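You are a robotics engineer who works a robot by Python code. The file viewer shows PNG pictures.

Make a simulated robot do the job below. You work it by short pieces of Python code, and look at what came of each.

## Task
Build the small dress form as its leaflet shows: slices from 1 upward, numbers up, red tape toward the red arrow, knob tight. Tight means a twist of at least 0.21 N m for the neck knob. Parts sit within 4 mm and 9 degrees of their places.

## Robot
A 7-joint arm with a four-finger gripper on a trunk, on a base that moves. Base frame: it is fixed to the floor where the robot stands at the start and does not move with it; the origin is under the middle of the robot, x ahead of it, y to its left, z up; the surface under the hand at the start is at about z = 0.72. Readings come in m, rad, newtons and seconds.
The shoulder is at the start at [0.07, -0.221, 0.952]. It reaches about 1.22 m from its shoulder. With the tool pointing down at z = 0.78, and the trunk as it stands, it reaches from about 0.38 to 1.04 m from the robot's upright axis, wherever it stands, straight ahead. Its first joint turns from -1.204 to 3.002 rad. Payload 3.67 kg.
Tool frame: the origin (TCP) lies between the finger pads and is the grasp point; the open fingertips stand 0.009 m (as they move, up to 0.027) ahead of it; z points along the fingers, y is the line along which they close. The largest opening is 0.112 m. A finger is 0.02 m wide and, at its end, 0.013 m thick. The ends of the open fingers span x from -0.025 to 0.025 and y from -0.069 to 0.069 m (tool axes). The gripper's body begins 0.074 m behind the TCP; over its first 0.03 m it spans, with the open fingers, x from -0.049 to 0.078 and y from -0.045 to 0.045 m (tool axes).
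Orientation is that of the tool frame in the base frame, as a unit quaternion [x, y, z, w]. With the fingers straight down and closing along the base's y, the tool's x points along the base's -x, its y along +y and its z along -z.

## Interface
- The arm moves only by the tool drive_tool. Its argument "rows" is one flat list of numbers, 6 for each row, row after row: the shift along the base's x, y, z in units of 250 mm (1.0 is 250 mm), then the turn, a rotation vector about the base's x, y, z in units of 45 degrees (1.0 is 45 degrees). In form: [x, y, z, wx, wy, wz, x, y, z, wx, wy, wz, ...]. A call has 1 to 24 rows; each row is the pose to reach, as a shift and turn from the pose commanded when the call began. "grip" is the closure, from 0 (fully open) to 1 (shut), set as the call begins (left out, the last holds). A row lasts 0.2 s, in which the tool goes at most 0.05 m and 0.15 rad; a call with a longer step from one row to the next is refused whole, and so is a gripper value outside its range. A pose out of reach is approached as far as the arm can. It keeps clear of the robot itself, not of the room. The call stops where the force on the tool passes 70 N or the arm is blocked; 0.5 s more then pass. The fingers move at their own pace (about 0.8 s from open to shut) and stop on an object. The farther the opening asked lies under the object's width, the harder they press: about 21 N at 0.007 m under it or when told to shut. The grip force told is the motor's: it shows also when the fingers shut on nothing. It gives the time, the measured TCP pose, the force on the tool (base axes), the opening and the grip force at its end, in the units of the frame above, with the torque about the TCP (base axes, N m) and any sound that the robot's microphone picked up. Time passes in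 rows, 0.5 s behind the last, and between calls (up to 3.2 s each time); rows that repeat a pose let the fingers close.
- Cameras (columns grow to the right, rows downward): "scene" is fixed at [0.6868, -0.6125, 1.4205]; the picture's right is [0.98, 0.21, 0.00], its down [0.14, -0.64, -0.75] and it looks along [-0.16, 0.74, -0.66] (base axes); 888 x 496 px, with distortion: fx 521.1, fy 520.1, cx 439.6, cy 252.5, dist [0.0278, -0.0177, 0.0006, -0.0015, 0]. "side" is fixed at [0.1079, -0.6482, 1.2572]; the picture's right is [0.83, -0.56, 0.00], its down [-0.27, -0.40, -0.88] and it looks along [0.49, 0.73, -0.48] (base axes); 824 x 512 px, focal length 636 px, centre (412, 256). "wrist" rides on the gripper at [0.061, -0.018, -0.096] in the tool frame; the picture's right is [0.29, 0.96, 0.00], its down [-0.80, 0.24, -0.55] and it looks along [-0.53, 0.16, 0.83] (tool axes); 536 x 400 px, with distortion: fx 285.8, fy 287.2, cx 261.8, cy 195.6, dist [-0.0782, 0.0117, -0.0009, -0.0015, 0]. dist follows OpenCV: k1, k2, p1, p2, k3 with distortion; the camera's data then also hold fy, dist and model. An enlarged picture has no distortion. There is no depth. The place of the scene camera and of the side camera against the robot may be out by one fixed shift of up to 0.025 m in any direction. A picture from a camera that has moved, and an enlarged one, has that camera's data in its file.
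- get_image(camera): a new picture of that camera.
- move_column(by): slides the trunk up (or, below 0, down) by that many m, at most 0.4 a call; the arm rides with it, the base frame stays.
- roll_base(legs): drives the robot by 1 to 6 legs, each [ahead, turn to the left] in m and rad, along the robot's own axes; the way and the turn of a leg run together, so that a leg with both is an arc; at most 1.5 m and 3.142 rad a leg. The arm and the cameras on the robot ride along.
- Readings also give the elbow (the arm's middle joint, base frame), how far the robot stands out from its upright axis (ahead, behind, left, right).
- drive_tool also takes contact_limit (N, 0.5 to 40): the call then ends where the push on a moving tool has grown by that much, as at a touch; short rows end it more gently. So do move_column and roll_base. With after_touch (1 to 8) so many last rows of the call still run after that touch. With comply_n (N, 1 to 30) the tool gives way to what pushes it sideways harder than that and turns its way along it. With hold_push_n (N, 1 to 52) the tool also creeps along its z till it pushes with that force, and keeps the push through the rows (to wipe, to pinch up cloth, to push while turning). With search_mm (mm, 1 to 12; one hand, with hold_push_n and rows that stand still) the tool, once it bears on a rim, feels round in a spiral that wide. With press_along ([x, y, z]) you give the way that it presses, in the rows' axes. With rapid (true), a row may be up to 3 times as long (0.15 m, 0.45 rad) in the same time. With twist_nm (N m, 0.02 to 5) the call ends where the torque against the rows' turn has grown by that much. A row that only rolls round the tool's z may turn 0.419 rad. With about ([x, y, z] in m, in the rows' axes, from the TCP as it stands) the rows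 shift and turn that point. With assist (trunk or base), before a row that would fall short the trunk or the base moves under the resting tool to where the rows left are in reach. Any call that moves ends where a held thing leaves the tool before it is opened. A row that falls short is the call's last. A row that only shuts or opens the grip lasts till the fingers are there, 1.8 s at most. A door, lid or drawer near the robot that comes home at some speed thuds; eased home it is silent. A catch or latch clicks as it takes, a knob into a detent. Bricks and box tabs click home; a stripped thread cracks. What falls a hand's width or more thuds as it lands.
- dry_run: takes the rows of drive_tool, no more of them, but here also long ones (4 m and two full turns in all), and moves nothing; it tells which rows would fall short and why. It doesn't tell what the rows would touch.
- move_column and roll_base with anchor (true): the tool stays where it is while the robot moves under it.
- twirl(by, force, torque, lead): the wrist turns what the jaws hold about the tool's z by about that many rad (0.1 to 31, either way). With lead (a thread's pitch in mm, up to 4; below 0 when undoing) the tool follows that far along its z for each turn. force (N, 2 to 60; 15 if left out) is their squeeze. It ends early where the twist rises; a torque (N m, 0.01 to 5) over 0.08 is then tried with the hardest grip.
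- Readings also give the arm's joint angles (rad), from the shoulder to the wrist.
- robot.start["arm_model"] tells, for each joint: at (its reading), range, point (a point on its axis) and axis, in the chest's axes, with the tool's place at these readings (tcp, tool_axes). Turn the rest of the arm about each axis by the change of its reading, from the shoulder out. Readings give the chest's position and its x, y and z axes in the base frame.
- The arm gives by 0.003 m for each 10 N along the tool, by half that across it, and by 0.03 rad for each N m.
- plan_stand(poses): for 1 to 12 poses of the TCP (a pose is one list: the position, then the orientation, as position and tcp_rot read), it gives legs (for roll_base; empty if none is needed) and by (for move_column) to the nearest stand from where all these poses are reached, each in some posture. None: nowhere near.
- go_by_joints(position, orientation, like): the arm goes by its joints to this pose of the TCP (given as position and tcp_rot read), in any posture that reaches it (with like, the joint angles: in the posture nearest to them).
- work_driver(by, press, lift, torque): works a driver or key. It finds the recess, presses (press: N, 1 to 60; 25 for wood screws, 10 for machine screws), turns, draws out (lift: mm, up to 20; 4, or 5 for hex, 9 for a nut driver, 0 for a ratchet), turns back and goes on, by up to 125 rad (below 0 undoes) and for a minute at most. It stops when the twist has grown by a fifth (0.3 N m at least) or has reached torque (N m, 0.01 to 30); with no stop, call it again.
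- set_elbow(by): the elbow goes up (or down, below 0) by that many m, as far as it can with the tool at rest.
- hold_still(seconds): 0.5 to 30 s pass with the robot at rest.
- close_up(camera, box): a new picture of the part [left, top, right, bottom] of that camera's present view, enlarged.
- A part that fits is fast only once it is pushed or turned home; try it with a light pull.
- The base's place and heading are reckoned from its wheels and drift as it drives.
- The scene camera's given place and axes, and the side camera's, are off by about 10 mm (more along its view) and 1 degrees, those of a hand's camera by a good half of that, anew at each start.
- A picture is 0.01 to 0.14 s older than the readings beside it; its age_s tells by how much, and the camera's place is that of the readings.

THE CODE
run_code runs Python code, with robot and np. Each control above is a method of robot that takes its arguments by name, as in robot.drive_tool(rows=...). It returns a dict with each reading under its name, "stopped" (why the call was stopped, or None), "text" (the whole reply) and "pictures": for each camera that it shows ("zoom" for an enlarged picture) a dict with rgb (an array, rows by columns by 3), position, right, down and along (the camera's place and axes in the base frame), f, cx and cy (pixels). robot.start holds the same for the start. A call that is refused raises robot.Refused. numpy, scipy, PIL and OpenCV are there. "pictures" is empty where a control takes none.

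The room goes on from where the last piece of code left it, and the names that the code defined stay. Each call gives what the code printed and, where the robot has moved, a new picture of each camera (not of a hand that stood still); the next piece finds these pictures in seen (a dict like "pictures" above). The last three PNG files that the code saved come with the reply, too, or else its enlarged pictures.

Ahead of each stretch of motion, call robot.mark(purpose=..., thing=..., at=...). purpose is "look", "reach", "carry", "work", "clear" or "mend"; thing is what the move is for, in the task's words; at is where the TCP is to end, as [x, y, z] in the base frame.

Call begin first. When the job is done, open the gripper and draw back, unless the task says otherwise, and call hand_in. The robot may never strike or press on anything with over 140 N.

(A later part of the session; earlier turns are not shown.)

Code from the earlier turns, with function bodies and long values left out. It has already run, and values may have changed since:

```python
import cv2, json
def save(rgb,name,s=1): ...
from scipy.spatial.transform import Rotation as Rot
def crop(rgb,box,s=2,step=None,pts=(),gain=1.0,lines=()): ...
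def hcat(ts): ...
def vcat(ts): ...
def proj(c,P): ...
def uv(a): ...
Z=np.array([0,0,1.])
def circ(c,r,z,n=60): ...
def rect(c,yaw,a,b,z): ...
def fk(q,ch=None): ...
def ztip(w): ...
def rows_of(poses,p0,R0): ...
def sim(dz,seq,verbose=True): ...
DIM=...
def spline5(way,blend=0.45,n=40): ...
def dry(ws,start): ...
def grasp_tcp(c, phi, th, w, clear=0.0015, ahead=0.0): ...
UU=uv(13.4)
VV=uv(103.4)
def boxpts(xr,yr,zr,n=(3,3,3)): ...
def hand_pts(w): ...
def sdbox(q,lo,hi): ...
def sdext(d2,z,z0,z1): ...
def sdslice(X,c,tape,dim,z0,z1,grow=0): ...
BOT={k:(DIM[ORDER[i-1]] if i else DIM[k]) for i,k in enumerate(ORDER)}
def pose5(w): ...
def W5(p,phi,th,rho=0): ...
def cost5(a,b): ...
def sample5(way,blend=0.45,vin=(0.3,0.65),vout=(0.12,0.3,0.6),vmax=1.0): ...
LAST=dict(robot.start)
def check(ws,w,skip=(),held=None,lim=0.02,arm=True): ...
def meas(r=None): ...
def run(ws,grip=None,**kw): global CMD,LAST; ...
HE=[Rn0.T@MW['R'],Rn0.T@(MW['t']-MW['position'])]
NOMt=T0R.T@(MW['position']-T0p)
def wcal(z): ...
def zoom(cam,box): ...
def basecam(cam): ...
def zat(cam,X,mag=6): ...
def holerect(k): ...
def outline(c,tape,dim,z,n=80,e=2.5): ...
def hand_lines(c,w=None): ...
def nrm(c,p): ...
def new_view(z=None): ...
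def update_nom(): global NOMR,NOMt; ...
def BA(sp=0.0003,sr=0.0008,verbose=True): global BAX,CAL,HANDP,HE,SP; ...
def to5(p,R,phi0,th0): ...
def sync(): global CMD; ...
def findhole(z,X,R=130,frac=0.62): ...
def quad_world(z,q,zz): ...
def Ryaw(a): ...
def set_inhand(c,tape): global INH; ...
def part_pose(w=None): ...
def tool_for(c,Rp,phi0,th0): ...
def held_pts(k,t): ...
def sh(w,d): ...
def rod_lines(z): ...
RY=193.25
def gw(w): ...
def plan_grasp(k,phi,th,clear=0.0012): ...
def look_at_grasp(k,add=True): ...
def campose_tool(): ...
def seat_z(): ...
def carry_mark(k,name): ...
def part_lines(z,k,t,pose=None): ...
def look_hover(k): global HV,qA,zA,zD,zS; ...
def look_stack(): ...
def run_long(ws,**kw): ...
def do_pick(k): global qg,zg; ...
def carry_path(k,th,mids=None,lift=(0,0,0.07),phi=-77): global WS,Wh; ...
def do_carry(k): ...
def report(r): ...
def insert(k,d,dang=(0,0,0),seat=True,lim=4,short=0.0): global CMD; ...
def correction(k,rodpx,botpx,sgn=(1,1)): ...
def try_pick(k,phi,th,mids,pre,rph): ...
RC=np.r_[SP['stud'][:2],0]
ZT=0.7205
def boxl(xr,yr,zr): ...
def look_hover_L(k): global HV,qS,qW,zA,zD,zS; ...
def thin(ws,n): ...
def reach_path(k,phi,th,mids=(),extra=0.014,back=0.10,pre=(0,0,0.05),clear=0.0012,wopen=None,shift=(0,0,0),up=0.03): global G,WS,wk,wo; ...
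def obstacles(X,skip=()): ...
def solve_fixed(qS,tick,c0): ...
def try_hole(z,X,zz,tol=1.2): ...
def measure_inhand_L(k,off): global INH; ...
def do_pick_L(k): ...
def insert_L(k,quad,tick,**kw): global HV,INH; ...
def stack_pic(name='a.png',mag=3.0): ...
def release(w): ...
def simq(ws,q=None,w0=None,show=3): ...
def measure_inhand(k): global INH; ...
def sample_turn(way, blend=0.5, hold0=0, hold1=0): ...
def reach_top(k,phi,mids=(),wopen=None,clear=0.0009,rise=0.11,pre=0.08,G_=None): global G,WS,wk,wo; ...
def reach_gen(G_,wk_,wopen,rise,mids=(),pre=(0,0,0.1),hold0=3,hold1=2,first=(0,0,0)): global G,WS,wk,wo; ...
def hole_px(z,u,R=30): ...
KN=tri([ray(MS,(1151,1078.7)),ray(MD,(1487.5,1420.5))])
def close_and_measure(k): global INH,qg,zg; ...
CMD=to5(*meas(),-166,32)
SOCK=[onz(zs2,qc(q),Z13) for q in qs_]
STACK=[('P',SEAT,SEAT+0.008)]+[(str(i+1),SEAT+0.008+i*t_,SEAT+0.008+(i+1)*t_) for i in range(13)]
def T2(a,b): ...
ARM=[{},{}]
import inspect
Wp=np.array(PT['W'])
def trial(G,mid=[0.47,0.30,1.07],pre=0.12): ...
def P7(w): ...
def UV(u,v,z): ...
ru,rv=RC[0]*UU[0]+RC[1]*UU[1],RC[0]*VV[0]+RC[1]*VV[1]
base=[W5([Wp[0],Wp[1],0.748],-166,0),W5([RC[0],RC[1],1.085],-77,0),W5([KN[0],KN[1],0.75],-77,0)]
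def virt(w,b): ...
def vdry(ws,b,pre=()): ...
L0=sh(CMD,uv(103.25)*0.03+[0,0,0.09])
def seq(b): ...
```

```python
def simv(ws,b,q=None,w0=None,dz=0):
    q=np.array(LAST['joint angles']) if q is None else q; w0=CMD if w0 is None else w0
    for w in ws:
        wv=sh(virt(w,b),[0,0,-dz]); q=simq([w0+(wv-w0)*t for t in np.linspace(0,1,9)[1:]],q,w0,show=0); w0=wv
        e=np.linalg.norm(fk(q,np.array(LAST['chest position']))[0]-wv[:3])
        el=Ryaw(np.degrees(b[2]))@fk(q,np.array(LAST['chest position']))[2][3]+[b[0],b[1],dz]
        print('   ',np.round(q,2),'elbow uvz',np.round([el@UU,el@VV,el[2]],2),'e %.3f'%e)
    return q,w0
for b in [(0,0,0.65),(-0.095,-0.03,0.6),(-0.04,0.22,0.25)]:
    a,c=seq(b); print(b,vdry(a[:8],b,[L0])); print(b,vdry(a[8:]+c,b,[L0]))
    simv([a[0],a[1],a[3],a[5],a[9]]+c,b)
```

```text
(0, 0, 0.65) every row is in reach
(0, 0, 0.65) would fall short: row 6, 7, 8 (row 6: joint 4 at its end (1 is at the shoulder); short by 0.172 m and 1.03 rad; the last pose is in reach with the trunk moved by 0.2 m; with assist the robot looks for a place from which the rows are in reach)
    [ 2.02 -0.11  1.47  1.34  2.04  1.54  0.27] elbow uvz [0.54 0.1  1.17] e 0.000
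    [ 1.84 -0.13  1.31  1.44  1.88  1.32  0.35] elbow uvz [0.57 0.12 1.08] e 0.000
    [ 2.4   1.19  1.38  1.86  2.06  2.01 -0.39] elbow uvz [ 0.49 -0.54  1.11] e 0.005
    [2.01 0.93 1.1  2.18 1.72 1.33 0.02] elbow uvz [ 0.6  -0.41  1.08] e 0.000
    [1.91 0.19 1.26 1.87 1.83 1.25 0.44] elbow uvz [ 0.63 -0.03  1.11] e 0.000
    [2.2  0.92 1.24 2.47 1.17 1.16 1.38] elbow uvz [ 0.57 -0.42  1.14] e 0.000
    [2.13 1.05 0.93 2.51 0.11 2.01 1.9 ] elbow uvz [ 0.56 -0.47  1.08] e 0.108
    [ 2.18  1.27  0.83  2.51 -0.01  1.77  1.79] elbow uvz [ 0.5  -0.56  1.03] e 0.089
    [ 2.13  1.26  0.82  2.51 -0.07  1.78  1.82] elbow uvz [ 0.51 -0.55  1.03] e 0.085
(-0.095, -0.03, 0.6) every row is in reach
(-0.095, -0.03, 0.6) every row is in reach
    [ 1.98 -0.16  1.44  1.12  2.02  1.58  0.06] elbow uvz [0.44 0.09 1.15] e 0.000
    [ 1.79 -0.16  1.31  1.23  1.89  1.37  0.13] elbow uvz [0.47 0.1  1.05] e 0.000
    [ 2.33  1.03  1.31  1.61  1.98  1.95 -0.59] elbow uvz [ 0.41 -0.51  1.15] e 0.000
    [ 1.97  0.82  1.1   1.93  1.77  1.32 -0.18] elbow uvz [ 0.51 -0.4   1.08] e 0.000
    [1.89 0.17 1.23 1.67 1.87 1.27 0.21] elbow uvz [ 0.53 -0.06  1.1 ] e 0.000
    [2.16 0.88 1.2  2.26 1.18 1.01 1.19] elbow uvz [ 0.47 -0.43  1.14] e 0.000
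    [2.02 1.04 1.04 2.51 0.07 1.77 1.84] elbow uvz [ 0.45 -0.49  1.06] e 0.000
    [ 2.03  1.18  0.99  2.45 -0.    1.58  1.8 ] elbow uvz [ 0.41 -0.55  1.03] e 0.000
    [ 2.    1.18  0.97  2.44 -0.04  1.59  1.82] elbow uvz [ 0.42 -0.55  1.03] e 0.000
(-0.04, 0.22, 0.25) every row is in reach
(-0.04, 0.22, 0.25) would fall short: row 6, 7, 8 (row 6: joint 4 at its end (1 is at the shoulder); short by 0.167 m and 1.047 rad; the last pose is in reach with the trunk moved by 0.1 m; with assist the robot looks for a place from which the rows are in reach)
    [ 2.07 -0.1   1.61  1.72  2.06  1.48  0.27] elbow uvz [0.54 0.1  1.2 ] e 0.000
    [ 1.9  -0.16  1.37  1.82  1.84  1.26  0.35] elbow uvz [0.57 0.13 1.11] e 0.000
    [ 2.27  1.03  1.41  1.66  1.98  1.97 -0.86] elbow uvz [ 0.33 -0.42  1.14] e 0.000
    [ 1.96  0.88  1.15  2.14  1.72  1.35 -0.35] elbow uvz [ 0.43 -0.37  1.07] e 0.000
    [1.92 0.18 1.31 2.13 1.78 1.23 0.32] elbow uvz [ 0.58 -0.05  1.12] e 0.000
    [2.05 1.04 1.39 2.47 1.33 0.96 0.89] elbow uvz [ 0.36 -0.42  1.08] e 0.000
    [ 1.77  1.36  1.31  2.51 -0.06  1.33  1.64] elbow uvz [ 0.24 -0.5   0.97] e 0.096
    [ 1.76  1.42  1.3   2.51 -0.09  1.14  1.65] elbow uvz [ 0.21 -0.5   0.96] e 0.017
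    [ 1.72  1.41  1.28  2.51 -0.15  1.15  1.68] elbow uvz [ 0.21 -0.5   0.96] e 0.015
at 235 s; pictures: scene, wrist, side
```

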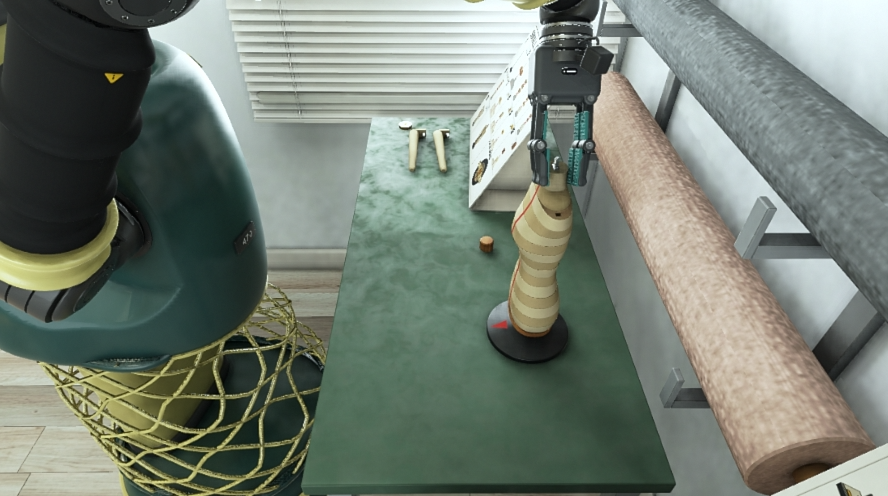

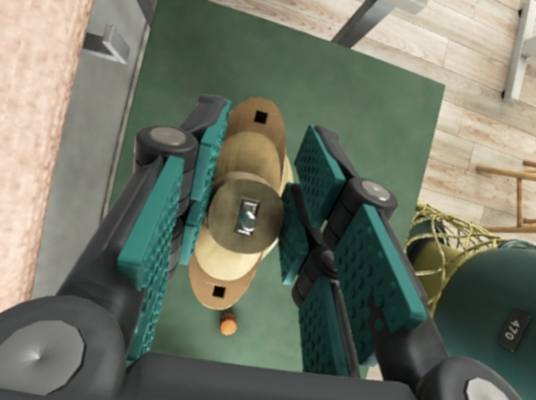

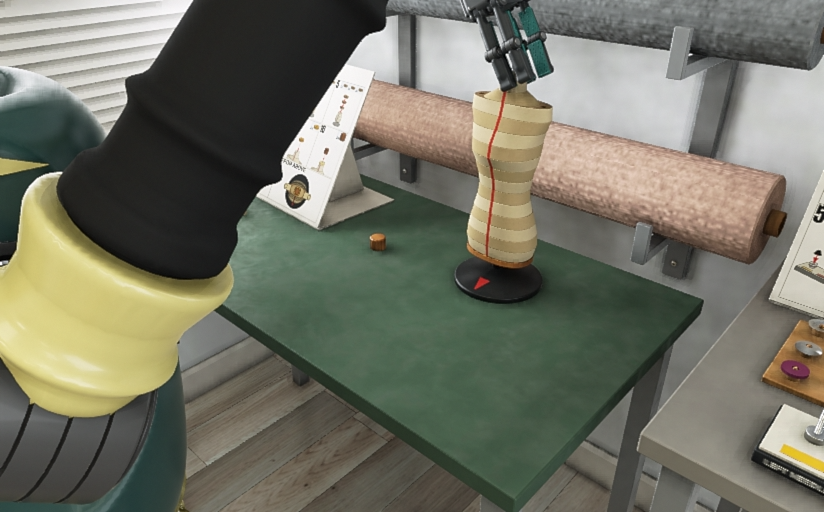

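```python
zw=zoom('wrist',[330,0,536,400]); zs=zoom('scene',[0,100,420,496]); zd=zoom('side',[0,200,500,512])
def floor(z):
    xs=np.arange(-1.2,1.0,0.004); ys=np.arange(1.0,-1.3,-0.004); X,Y=np.meshgrid(xs,ys); Pp=np.c_[X.ravel(),Y.ravel(),0*X.ravel()]
    m=proj(z,Pp).astype(np.float32); m[((Pp-z['t'])@z['R'][:,2])<0.05]=-1000; m=m.reshape(*X.shape,2)
    im=cv2.remap(z['rgb'],m[...,0],m[...,1],cv2.INTER_LINEAR); f=lambda x,y:(int((x+1.2)/0.004),int((1.0-y)/0.004))
    cv2.circle(im,f(0,0),int(0.29/0.004),(255,0,0),1); cv2.circle(im,f(-0.145,-0.04),int(0.29/0.004),(0,255,255),1); return im
save(hcat([floor(zw),floor(zs),floor(zd)]),'a.png'); save(zw['rgb'],'b.png',1.5); save(zs['rgb'],'c.png')
```

```text
at 235 s; pictures: a.png, b.png, c.png
```

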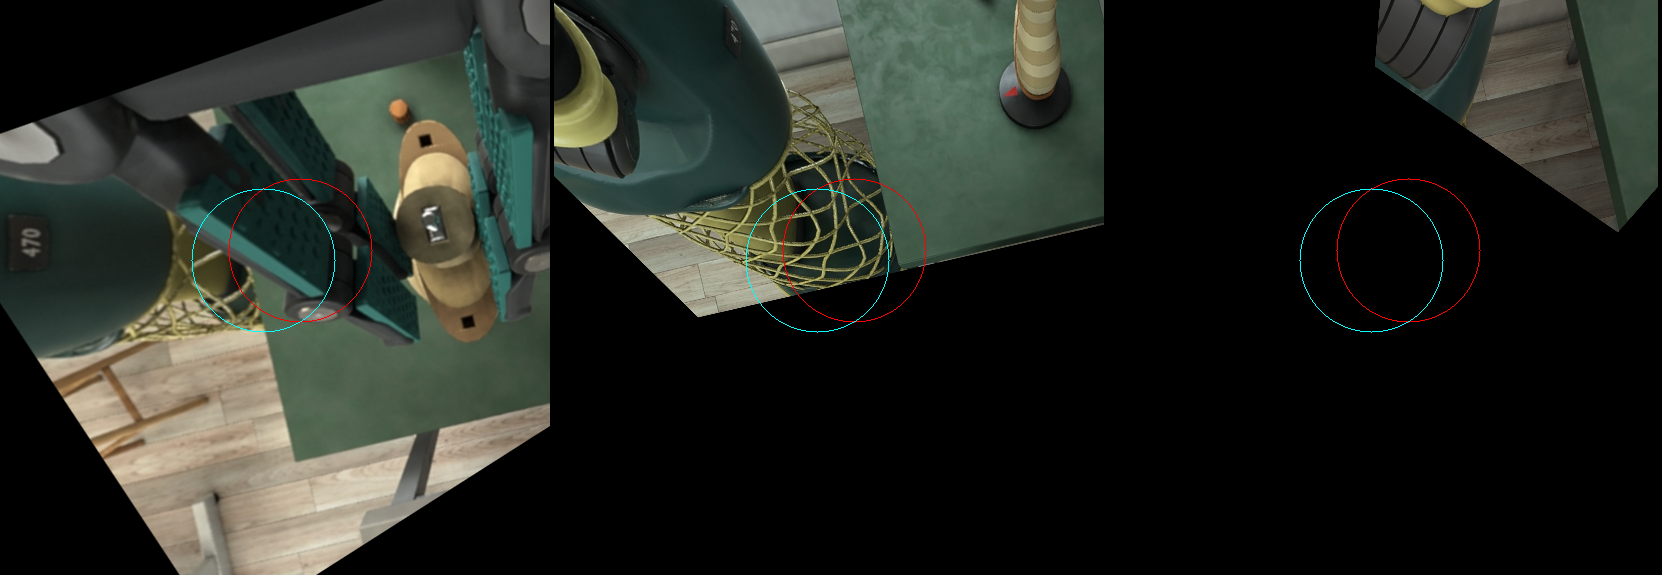

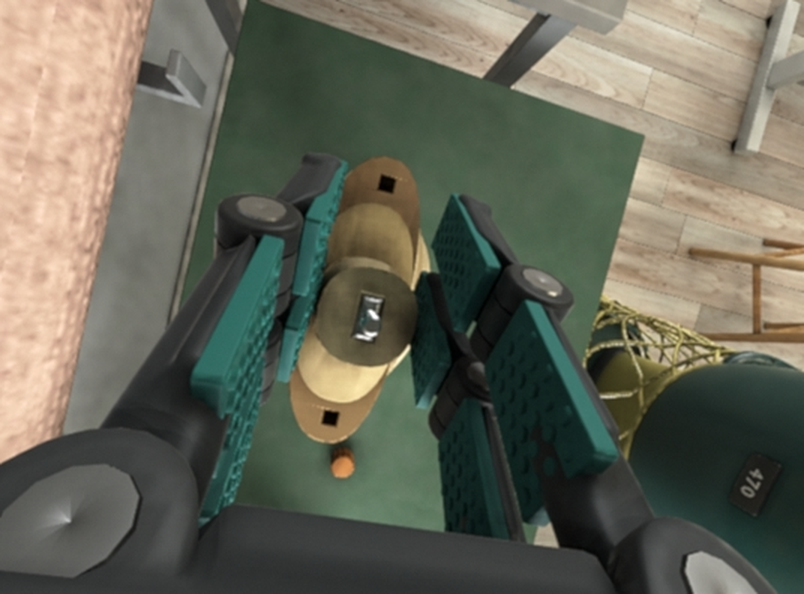

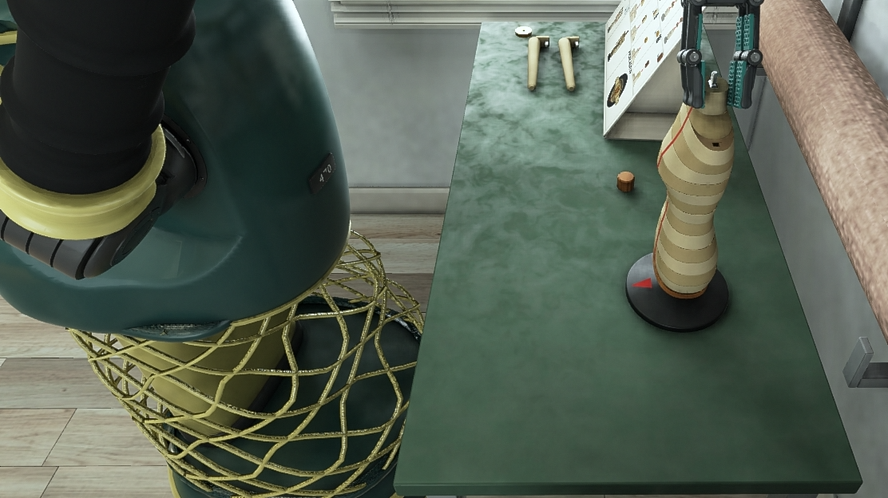

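```python
def arcend(s,a): return (s*np.sin(a)/a,s*(1-np.cos(a))/a,a)
for leg in [(-0.16,0.55),(-0.16,0.62),(-0.19,0.58)]:
    b=arcend(*leg); a,c=seq(b); print(leg,np.round(b,3),vdry(a[:8],b,[L0])); print(vdry(a[8:]+c,b,[L0]))
    T0=W5(UV(ru,rv+0.092,1.02),-76.6,0); T1=W5(UV(ru,rv-0.092,1.02),-256.6,0)
    print(vdry([sh(T0,[0,0,0.1]),T0,W5(UV(ru-0.12,rv,1.06),-166.6,0),T1],b,[L0]))
    simv([a[0],a[1],a[3],a[5],a[9]]+c+[sh(T0,[0,0,0.1]),T0,W5(UV(ru-0.12,rv,1.06),-166.6,0),T1],b)
```

```text
(-0.16, 0.55) [-0.152 -0.043  0.55 ] every row is in reach
every row is in reach
every row is in reach
    [ 1.96 -0.24  1.44  0.94  2.01  1.61 -0.08] elbow uvz [0.37 0.1  1.13] e 0.000
    [ 1.76 -0.22  1.31  1.07  1.89  1.4  -0.01] elbow uvz [0.4  0.1  1.04] e 0.000
    [ 2.27  0.9   1.3   1.43  1.96  1.91 -0.72] elbow uvz [ 0.36 -0.48  1.17] e 0.000
    [ 1.93  0.72  1.12  1.75  1.8   1.32 -0.31] elbow uvz [ 0.45 -0.38  1.08] e 0.000
    [1.87 0.12 1.23 1.54 1.89 1.29 0.07] elbow uvz [ 0.46 -0.07  1.09] e 0.000
    [2.12 0.81 1.19 2.11 1.23 0.93 1.08] elbow uvz [ 0.4  -0.43  1.14] e 0.000
    [1.96 0.99 1.09 2.37 0.06 1.64 1.83] elbow uvz [ 0.39 -0.5   1.05] e 0.000
    [1.97 1.1  1.06 2.3  0.   1.47 1.81] elbow uvz [ 0.36 -0.54  1.04] e 0.000
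    [ 1.93  1.1   1.04  2.29 -0.03  1.47  1.83] elbow uvz [ 0.36 -0.54  1.03] e 0.000
    [ 2.35  0.74  1.12  1.4   2.09  1.78 -0.68] elbow uvz [ 0.36 -0.41  1.22] e 0.000
    [ 2.32  0.79  1.02  1.54  2.07  1.62 -0.64] elbow uvz [ 0.37 -0.43  1.2 ] e 0.000
    [2.68 0.96 0.79 1.82 2.15 1.65 0.96] elbow uvz [ 0.26 -0.54  1.23] e 0.000
    [2.64 0.92 0.58 1.56 2.13 1.56 2.22] elbow uvz [ 0.28 -0.52  1.23] e 0.000
(-0.16, 0.62) [-0.15  -0.048  0.62 ] every row is in reach
every row is in reach
every row is in reach
    [ 1.96 -0.16  1.41  1.    2.01  1.6  -0.05] elbow uvz [0.39 0.1  1.14] e 0.000
    [ 1.77 -0.14  1.29  1.12  1.89  1.39  0.02] elbow uvz [0.42 0.1  1.04] e 0.000
    [ 2.32  0.98  1.26  1.47  1.95  1.93 -0.69] elbow uvz [ 0.37 -0.48  1.16] e 0.000
    [ 1.96  0.81  1.08  1.79  1.8   1.32 -0.29] elbow uvz [ 0.46 -0.38  1.08] e 0.000
    [1.88 0.19 1.2  1.57 1.89 1.28 0.1 ] elbow uvz [ 0.48 -0.07  1.1 ] e 0.000
    [2.16 0.89 1.15 2.15 1.22 0.95 1.09] elbow uvz [ 0.42 -0.43  1.14] e 0.000
    [2.01 1.07 1.04 2.4  0.06 1.66 1.82] elbow uvz [ 0.4  -0.5   1.05] e 0.000
    [ 2.01  1.19  1.01  2.33 -0.    1.48  1.79] elbow uvz [ 0.36 -0.55  1.03] e 0.000
    [ 1.98  1.18  1.    2.33 -0.04  1.49  1.82] elbow uvz [ 0.37 -0.54  1.02] e 0.000
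    [ 2.37  0.83  1.12  1.44  2.06  1.81 -0.64] elbow uvz [ 0.38 -0.42  1.21] e 0.000
    [ 2.35  0.88  1.01  1.58  2.04  1.65 -0.61] elbow uvz [ 0.38 -0.44  1.19] e 0.000
    [2.71 1.06 0.8  1.86 2.11 1.72 1.02] elbow uvz [ 0.29 -0.55  1.19] e 0.000
    [2.67 1.05 0.63 1.6  2.04 1.65 2.28] elbow uvz [ 0.3  -0.54  1.19] e 0.000
(-0.19, 0.58) [-0.18  -0.054  0.58 ] every row is in reach
every row is in reach
every row is in reach
    [ 1.94 -0.22  1.41  0.88  2.    1.62 -0.14] elbow uvz [0.34 0.1  1.13] e 0.000
    [ 1.76 -0.19  1.3   1.01  1.89  1.41 -0.06] elbow uvz [0.38 0.1  1.03] e 0.000
    [ 2.27  0.89  1.27  1.35  1.94  1.91 -0.76] elbow uvz [ 0.35 -0.46  1.17] e 0.000
    [ 1.93  0.74  1.1   1.69  1.82  1.32 -0.36] elbow uvz [ 0.43 -0.37  1.08] e 0.000
    [1.87 0.15 1.21 1.49 1.9  1.29 0.02] elbow uvz [ 0.44 -0.07  1.09] e 0.000
    [2.13 0.83 1.15 2.06 1.25 0.9  1.03] elbow uvz [ 0.38 -0.42  1.14] e 0.000
    [1.97 1.02 1.08 2.32 0.06 1.59 1.82] elbow uvz [ 0.36 -0.5   1.05] e 0.000
    [1.97 1.12 1.05 2.24 0.   1.42 1.8 ] elbow uvz [ 0.34 -0.54  1.03] e 0.000
    [ 1.94  1.12  1.04  2.24 -0.03  1.43  1.83] elbow uvz [ 0.34 -0.54  1.03] e 0.000
    [ 2.34  0.74  1.1   1.32  2.08  1.79 -0.72] elbow uvz [ 0.35 -0.4   1.22] e 0.000
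    [ 2.31  0.79  1.    1.47  2.06  1.63 -0.68] elbow uvz [ 0.35 -0.42  1.2 ] e 0.000
    [2.68 0.96 0.76 1.77 2.14 1.65 0.93] elbow uvz [ 0.25 -0.53  1.22] e 0.000
    [2.63 0.91 0.55 1.49 2.14 1.56 2.18] elbow uvz [ 0.27 -0.5   1.23] e 0.000
at 235 s; pictures: scene, wrist, side
```

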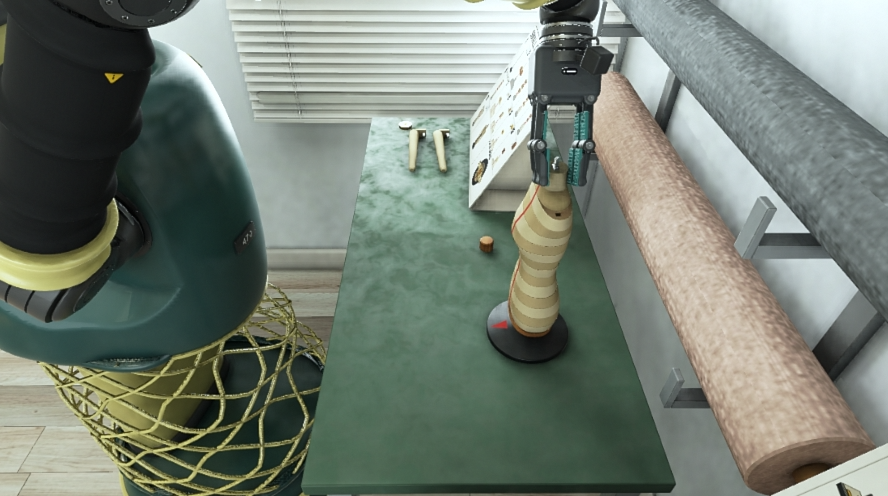

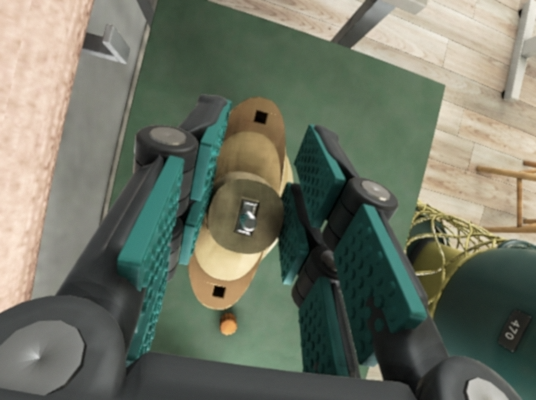

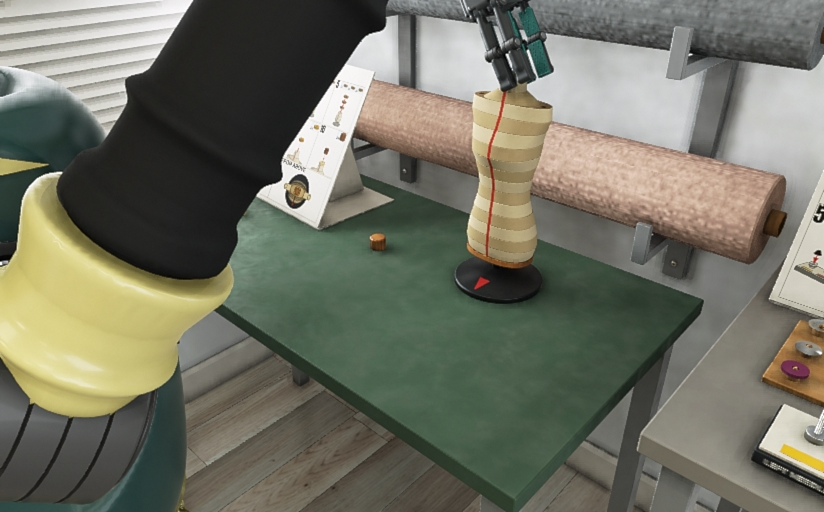

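```python
release(0.056)
L0=sh(CMD,uv(103.25)*0.02+[0,0,0.075])
ws=sample5([CMD,L0],vin=(0.4,0.8),vout=(0.4,0.8))
check(ws,0.056)
robot.mark(purpose='clear',thing='neck',at=[float(x) for x in L0[:3]])
r=run(ws)
zref=zat('wrist',np.r_[RC[:2],1.03],mag=3); vref=new_view()
zK=zat('wrist',np.array(KN),mag=6)
save(crop(zref['rgb'],[0,0,536,400],2,lines=rod_lines(zref)+[(proj(zref,rect(s,RY,0.0033,0.0033,1.0108)),(0,255,0)) for s in SOCK]),'a.png')
save(crop(zK['rgb'],[0,0,536,400],1.5,lines=[proj(zK,circ(KN,0.014,KN[2]))]),'b.png')
```

```text
t 235.8 stop None dpos [-0.2 -0.3  1. ] drot 0.3 F [0.3, 0.1, 0.0] w 0.0564 gf 0.0 q [2.5 0.2 0.9 1.6 2.1 1.7 2.4] ch 0.951
rows 4 | stack S 8mm(finger@0.2), stack N 11mm(finger@0.5), stack 13 20mm(finger@0.2), rod 20mm(finger@0.5) | q [2.56 0.13 0.96 1.48 2.2  1.76 2.27]
t 237.0 stop None dpos [-0.3 -0.3 -0.6] drot 0.3 F [0.3, -0.3, 0.0] w 0.0564 gf 0.1 q [2.5 0.1 1.  1.5 2.2 1.8 2.3] ch 0.951
at 237 s; pictures: scene, wrist, side, a.png, b.png
```

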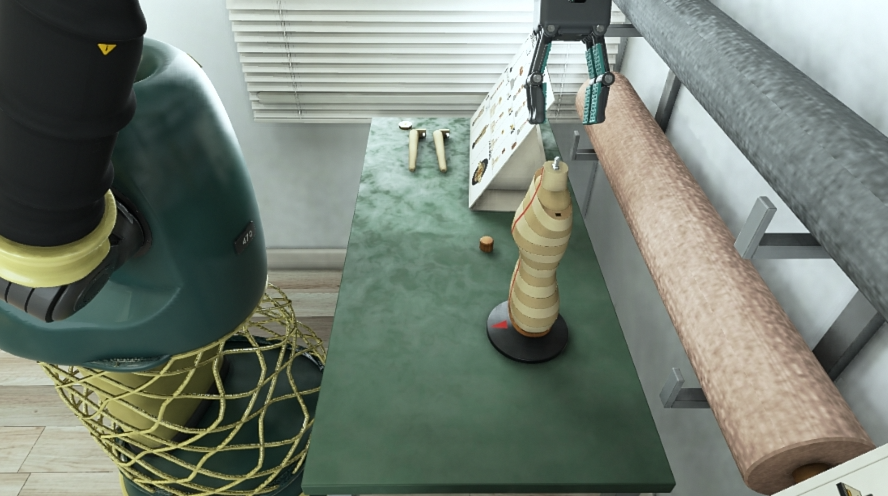

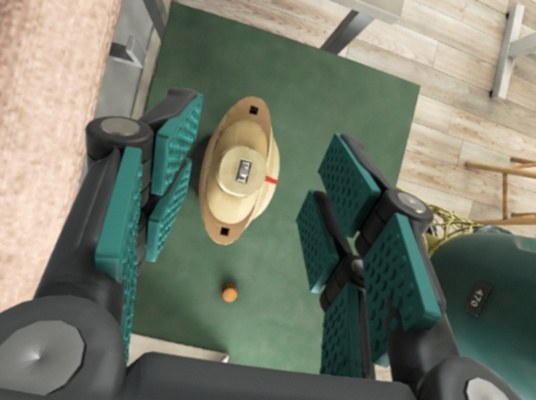

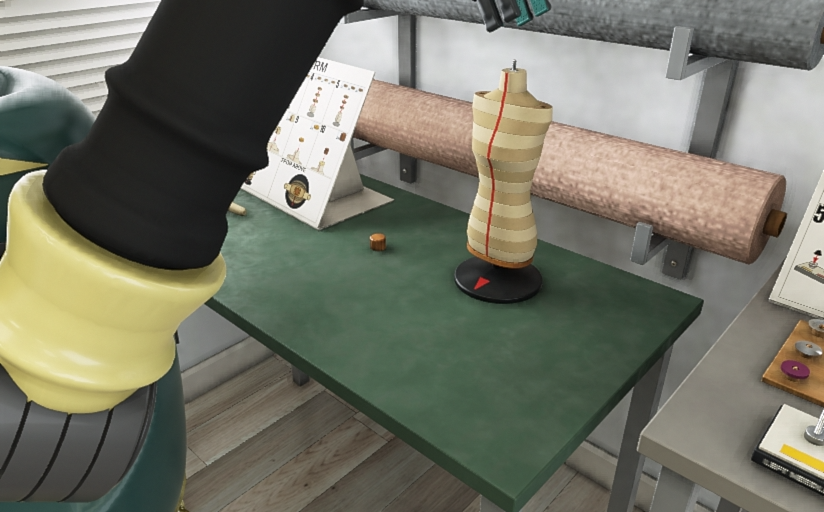

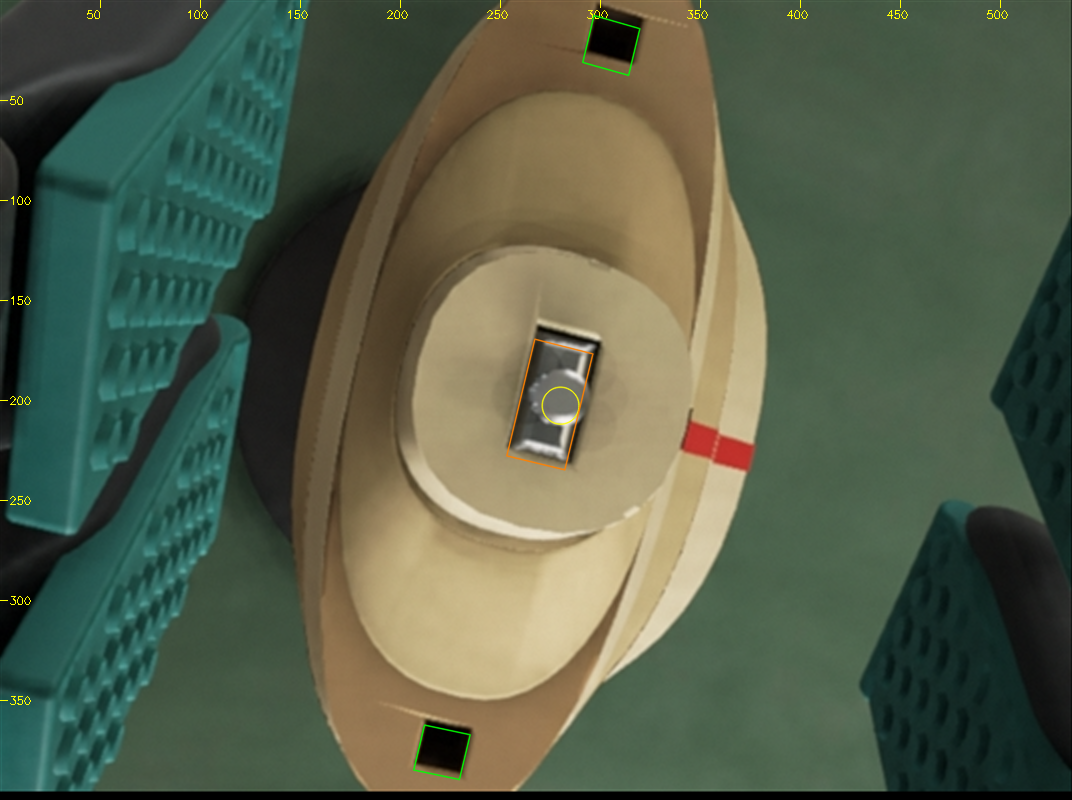

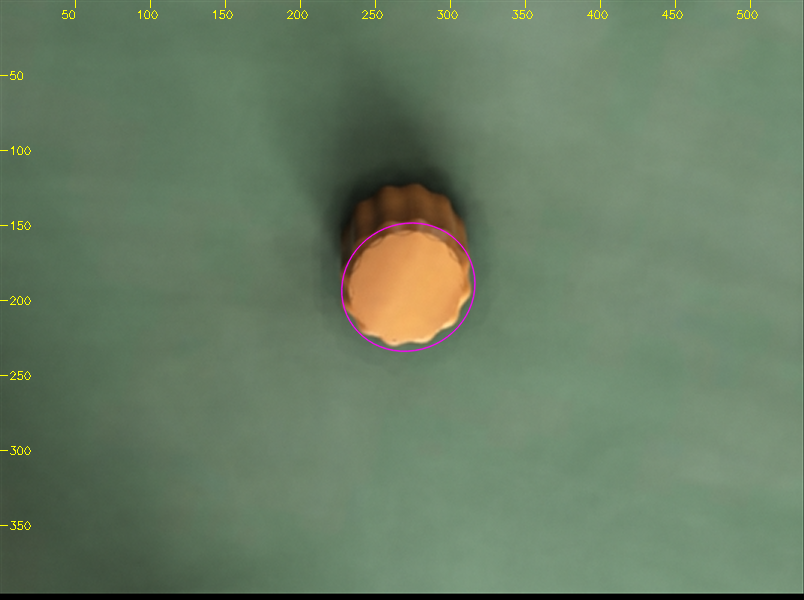

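```python
REF={c:zat(c,np.r_[RC[:2],1.055]) for c in ('side','scene')}
REFW=zoom('wrist',[0,0,536,400])
save(hcat([crop(REF[c]['rgb'],[250,100,600,420],2,gain=1.2,lines=rod_lines(REF[c])+[proj(REF[c],circ(RC,0.016,1.0502))]) for c in REF]),'a.png')
Wtcp=[float(Wp[0]),float(Wp[1]),0.748]
robot.mark(purpose='reach',thing='washer',at=Wtcp)
r=robot.roll_base(legs=[[-0.16,0.6]]); LAST=r; print(r['text'])
```

```text
time_s: 239.0
position: [0.4191, 0.3605, 1.1361]
tcp_rot: [0.901, -0.348, 0.24, 0.096]
force: [-0.1, -0.6, -0.7]
torque: [-0.01, 0.03, 0.01]
width: 0.0564
gripper_force: 0.0
joint angles: [2.539, 0.136, 0.981, 1.477, 2.182, 1.778, 2.283]
elbow: [0.311, -0.0419, 1.3689]
trunk travel left (down, up): [-0.4, 0.44]
robot x, y, heading: [-0.1515, -0.0492, 0.604]
stands out: [0.75, 0.28, 0.3, 0.353]
chest position: [-0.1496, -0.0437, 0.9515]
chest axes: [[0.822, 0.5695, -0.0006], [-0.5695, 0.822, 0.0007], [0.0008, -0.0002, 1.0]]
at 239 s; pictures: scene, wrist, side, a.png
```

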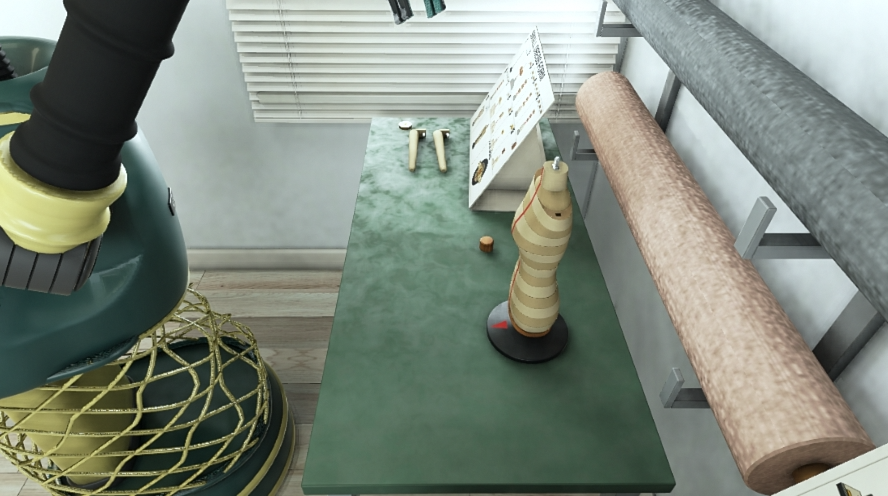

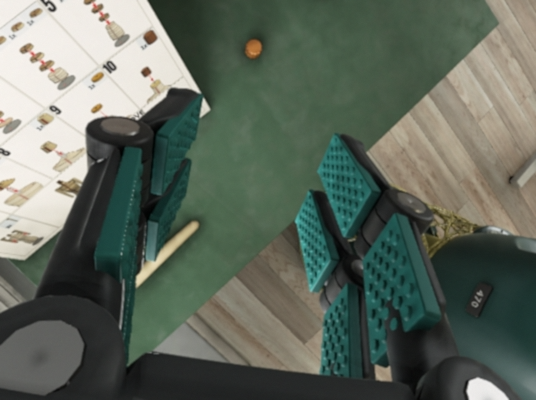

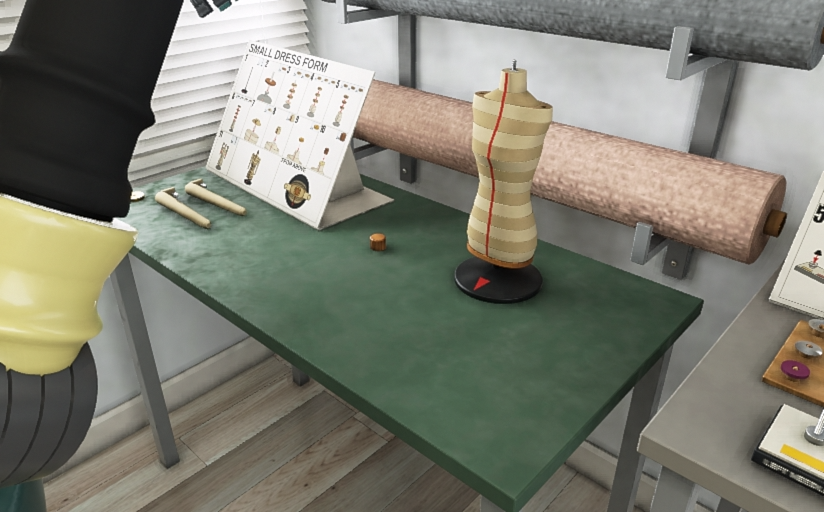

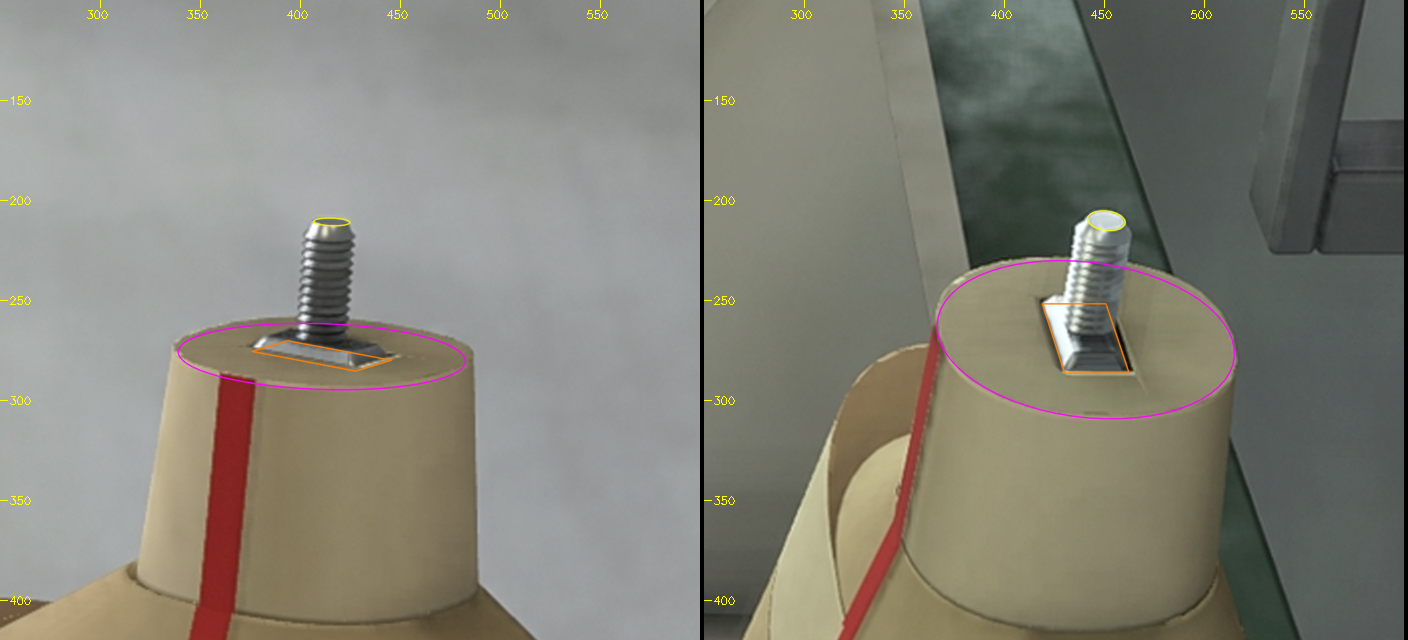

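```python
z1=zoom('side',[205,105,345,215]); z2=zoom('side',[120,165,258,250]); z3=zoom('wrist',[0,20,200,240])
save(z1['rgb'],'a.png',1.6); save(z2['rgb'],'b.png',1.6); save(z3['rgb'],'c.png',2)
```

```text
at 239 s; pictures: a.png, b.png, c.png
```

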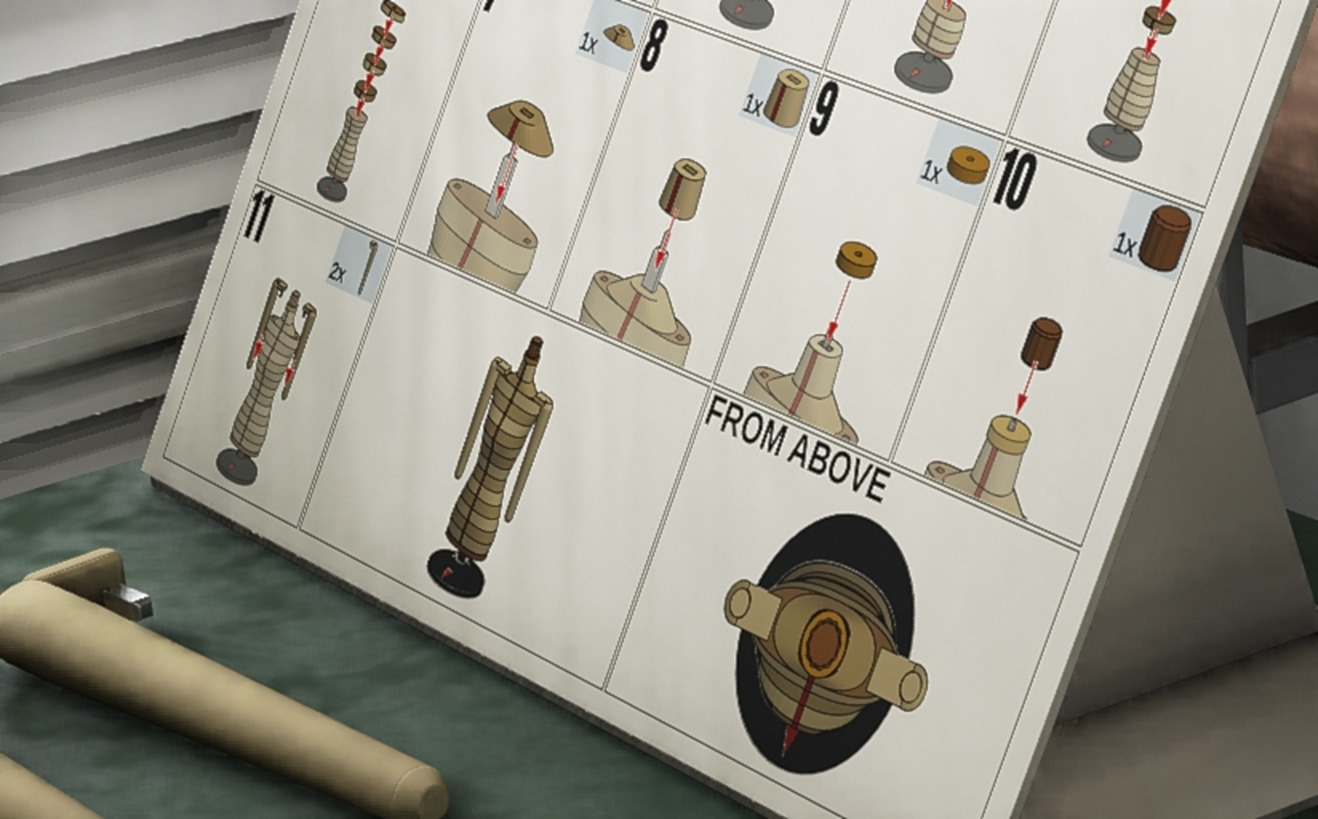

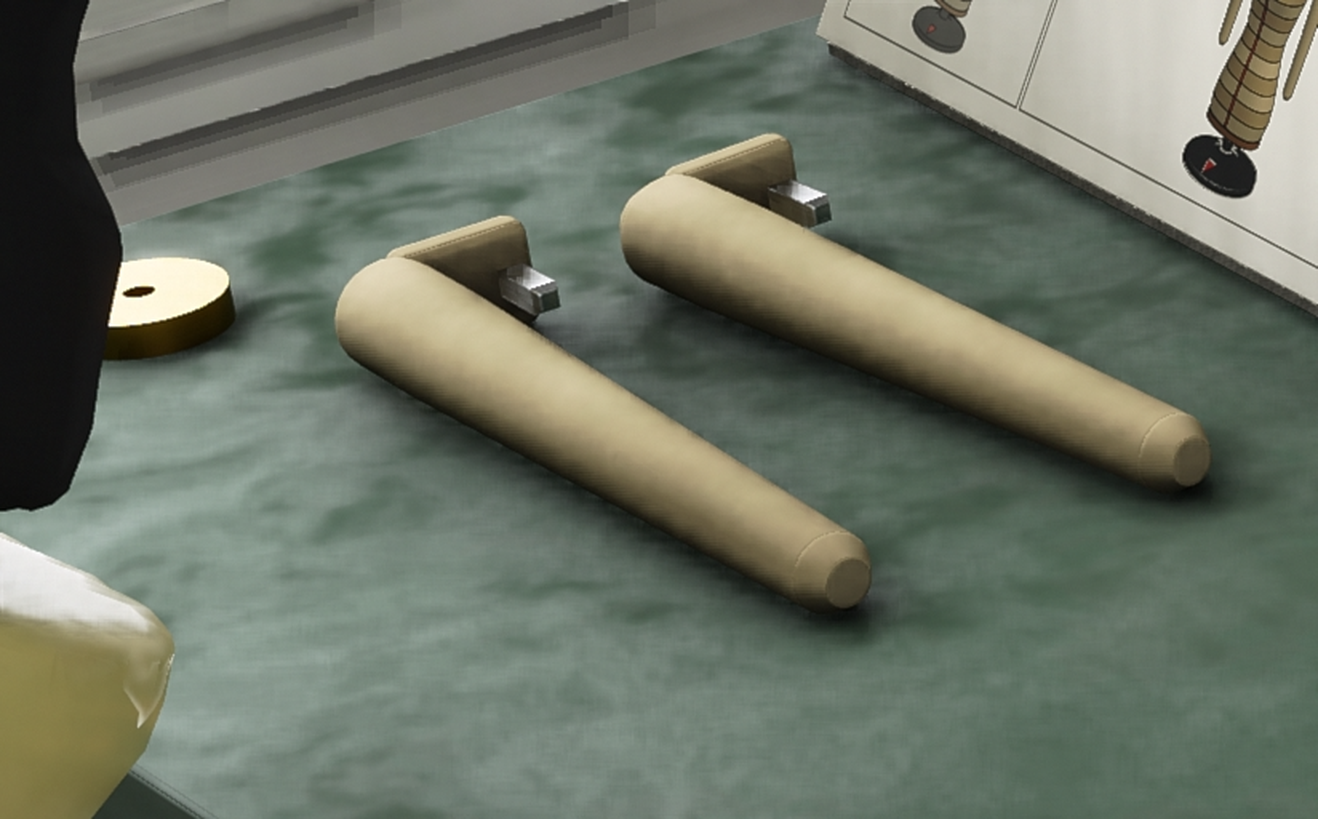

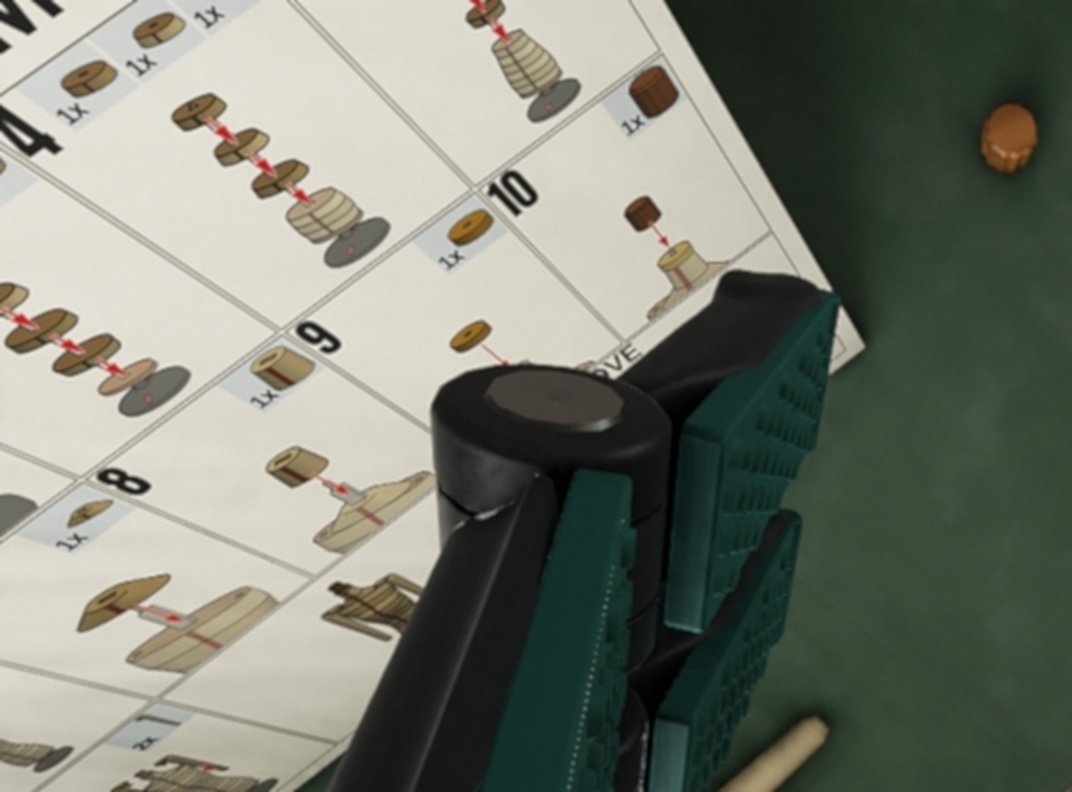

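```python
LM={'knob':np.array(KN),'corner':UV(0.345,-0.423,ZT),'tip1':ARM[1]['tip']}
ZZ={k:zat('wrist',X,6) for k,X in LM.items()}
ims=[]
for k,X in LM.items():
    z=ZZ[k]; u=proj(z,X)[0]; print(k,u)
    L=[proj(z,circ(KN,0.013,KN[2]))] if k=='knob' else []
    ims.append(crop(z['rgb'],[u[0]-90,u[1]-90,u[0]+90,u[1]+90],3,pts=[u],lines=L,gain=1.2))
u=proj(REFW,LM['corner'])[0]; print(u)
im2=[crop(REFW['rgb'],[u[0]-30,u[1]-30,u[0]+30,u[1]+30],9,pts=[u],gain=1.2)]
zc={c:zat(c,LM['corner']) for c in ('side','scene')}
for c in zc:
    u=proj(zc[c],LM['corner'])[0]; print(c,u); im2.append(crop(zc[c]['rgb'],[u[0]-60,u[1]-60,u[0]+60,u[1]+60],4.5,pts=[u],gain=1.3))
save(vcat([hcat(ims),hcat(im2)]),'a.png')
```

```text
knob [269.394  209.2778]
corner [326.042  144.4166]
tip1 [274.8454 199.0108]
[404.94    92.9131]
side [412.0165 412.8633]
scene [439.4942 416.4458]
at 239 s; pictures: a.png
```

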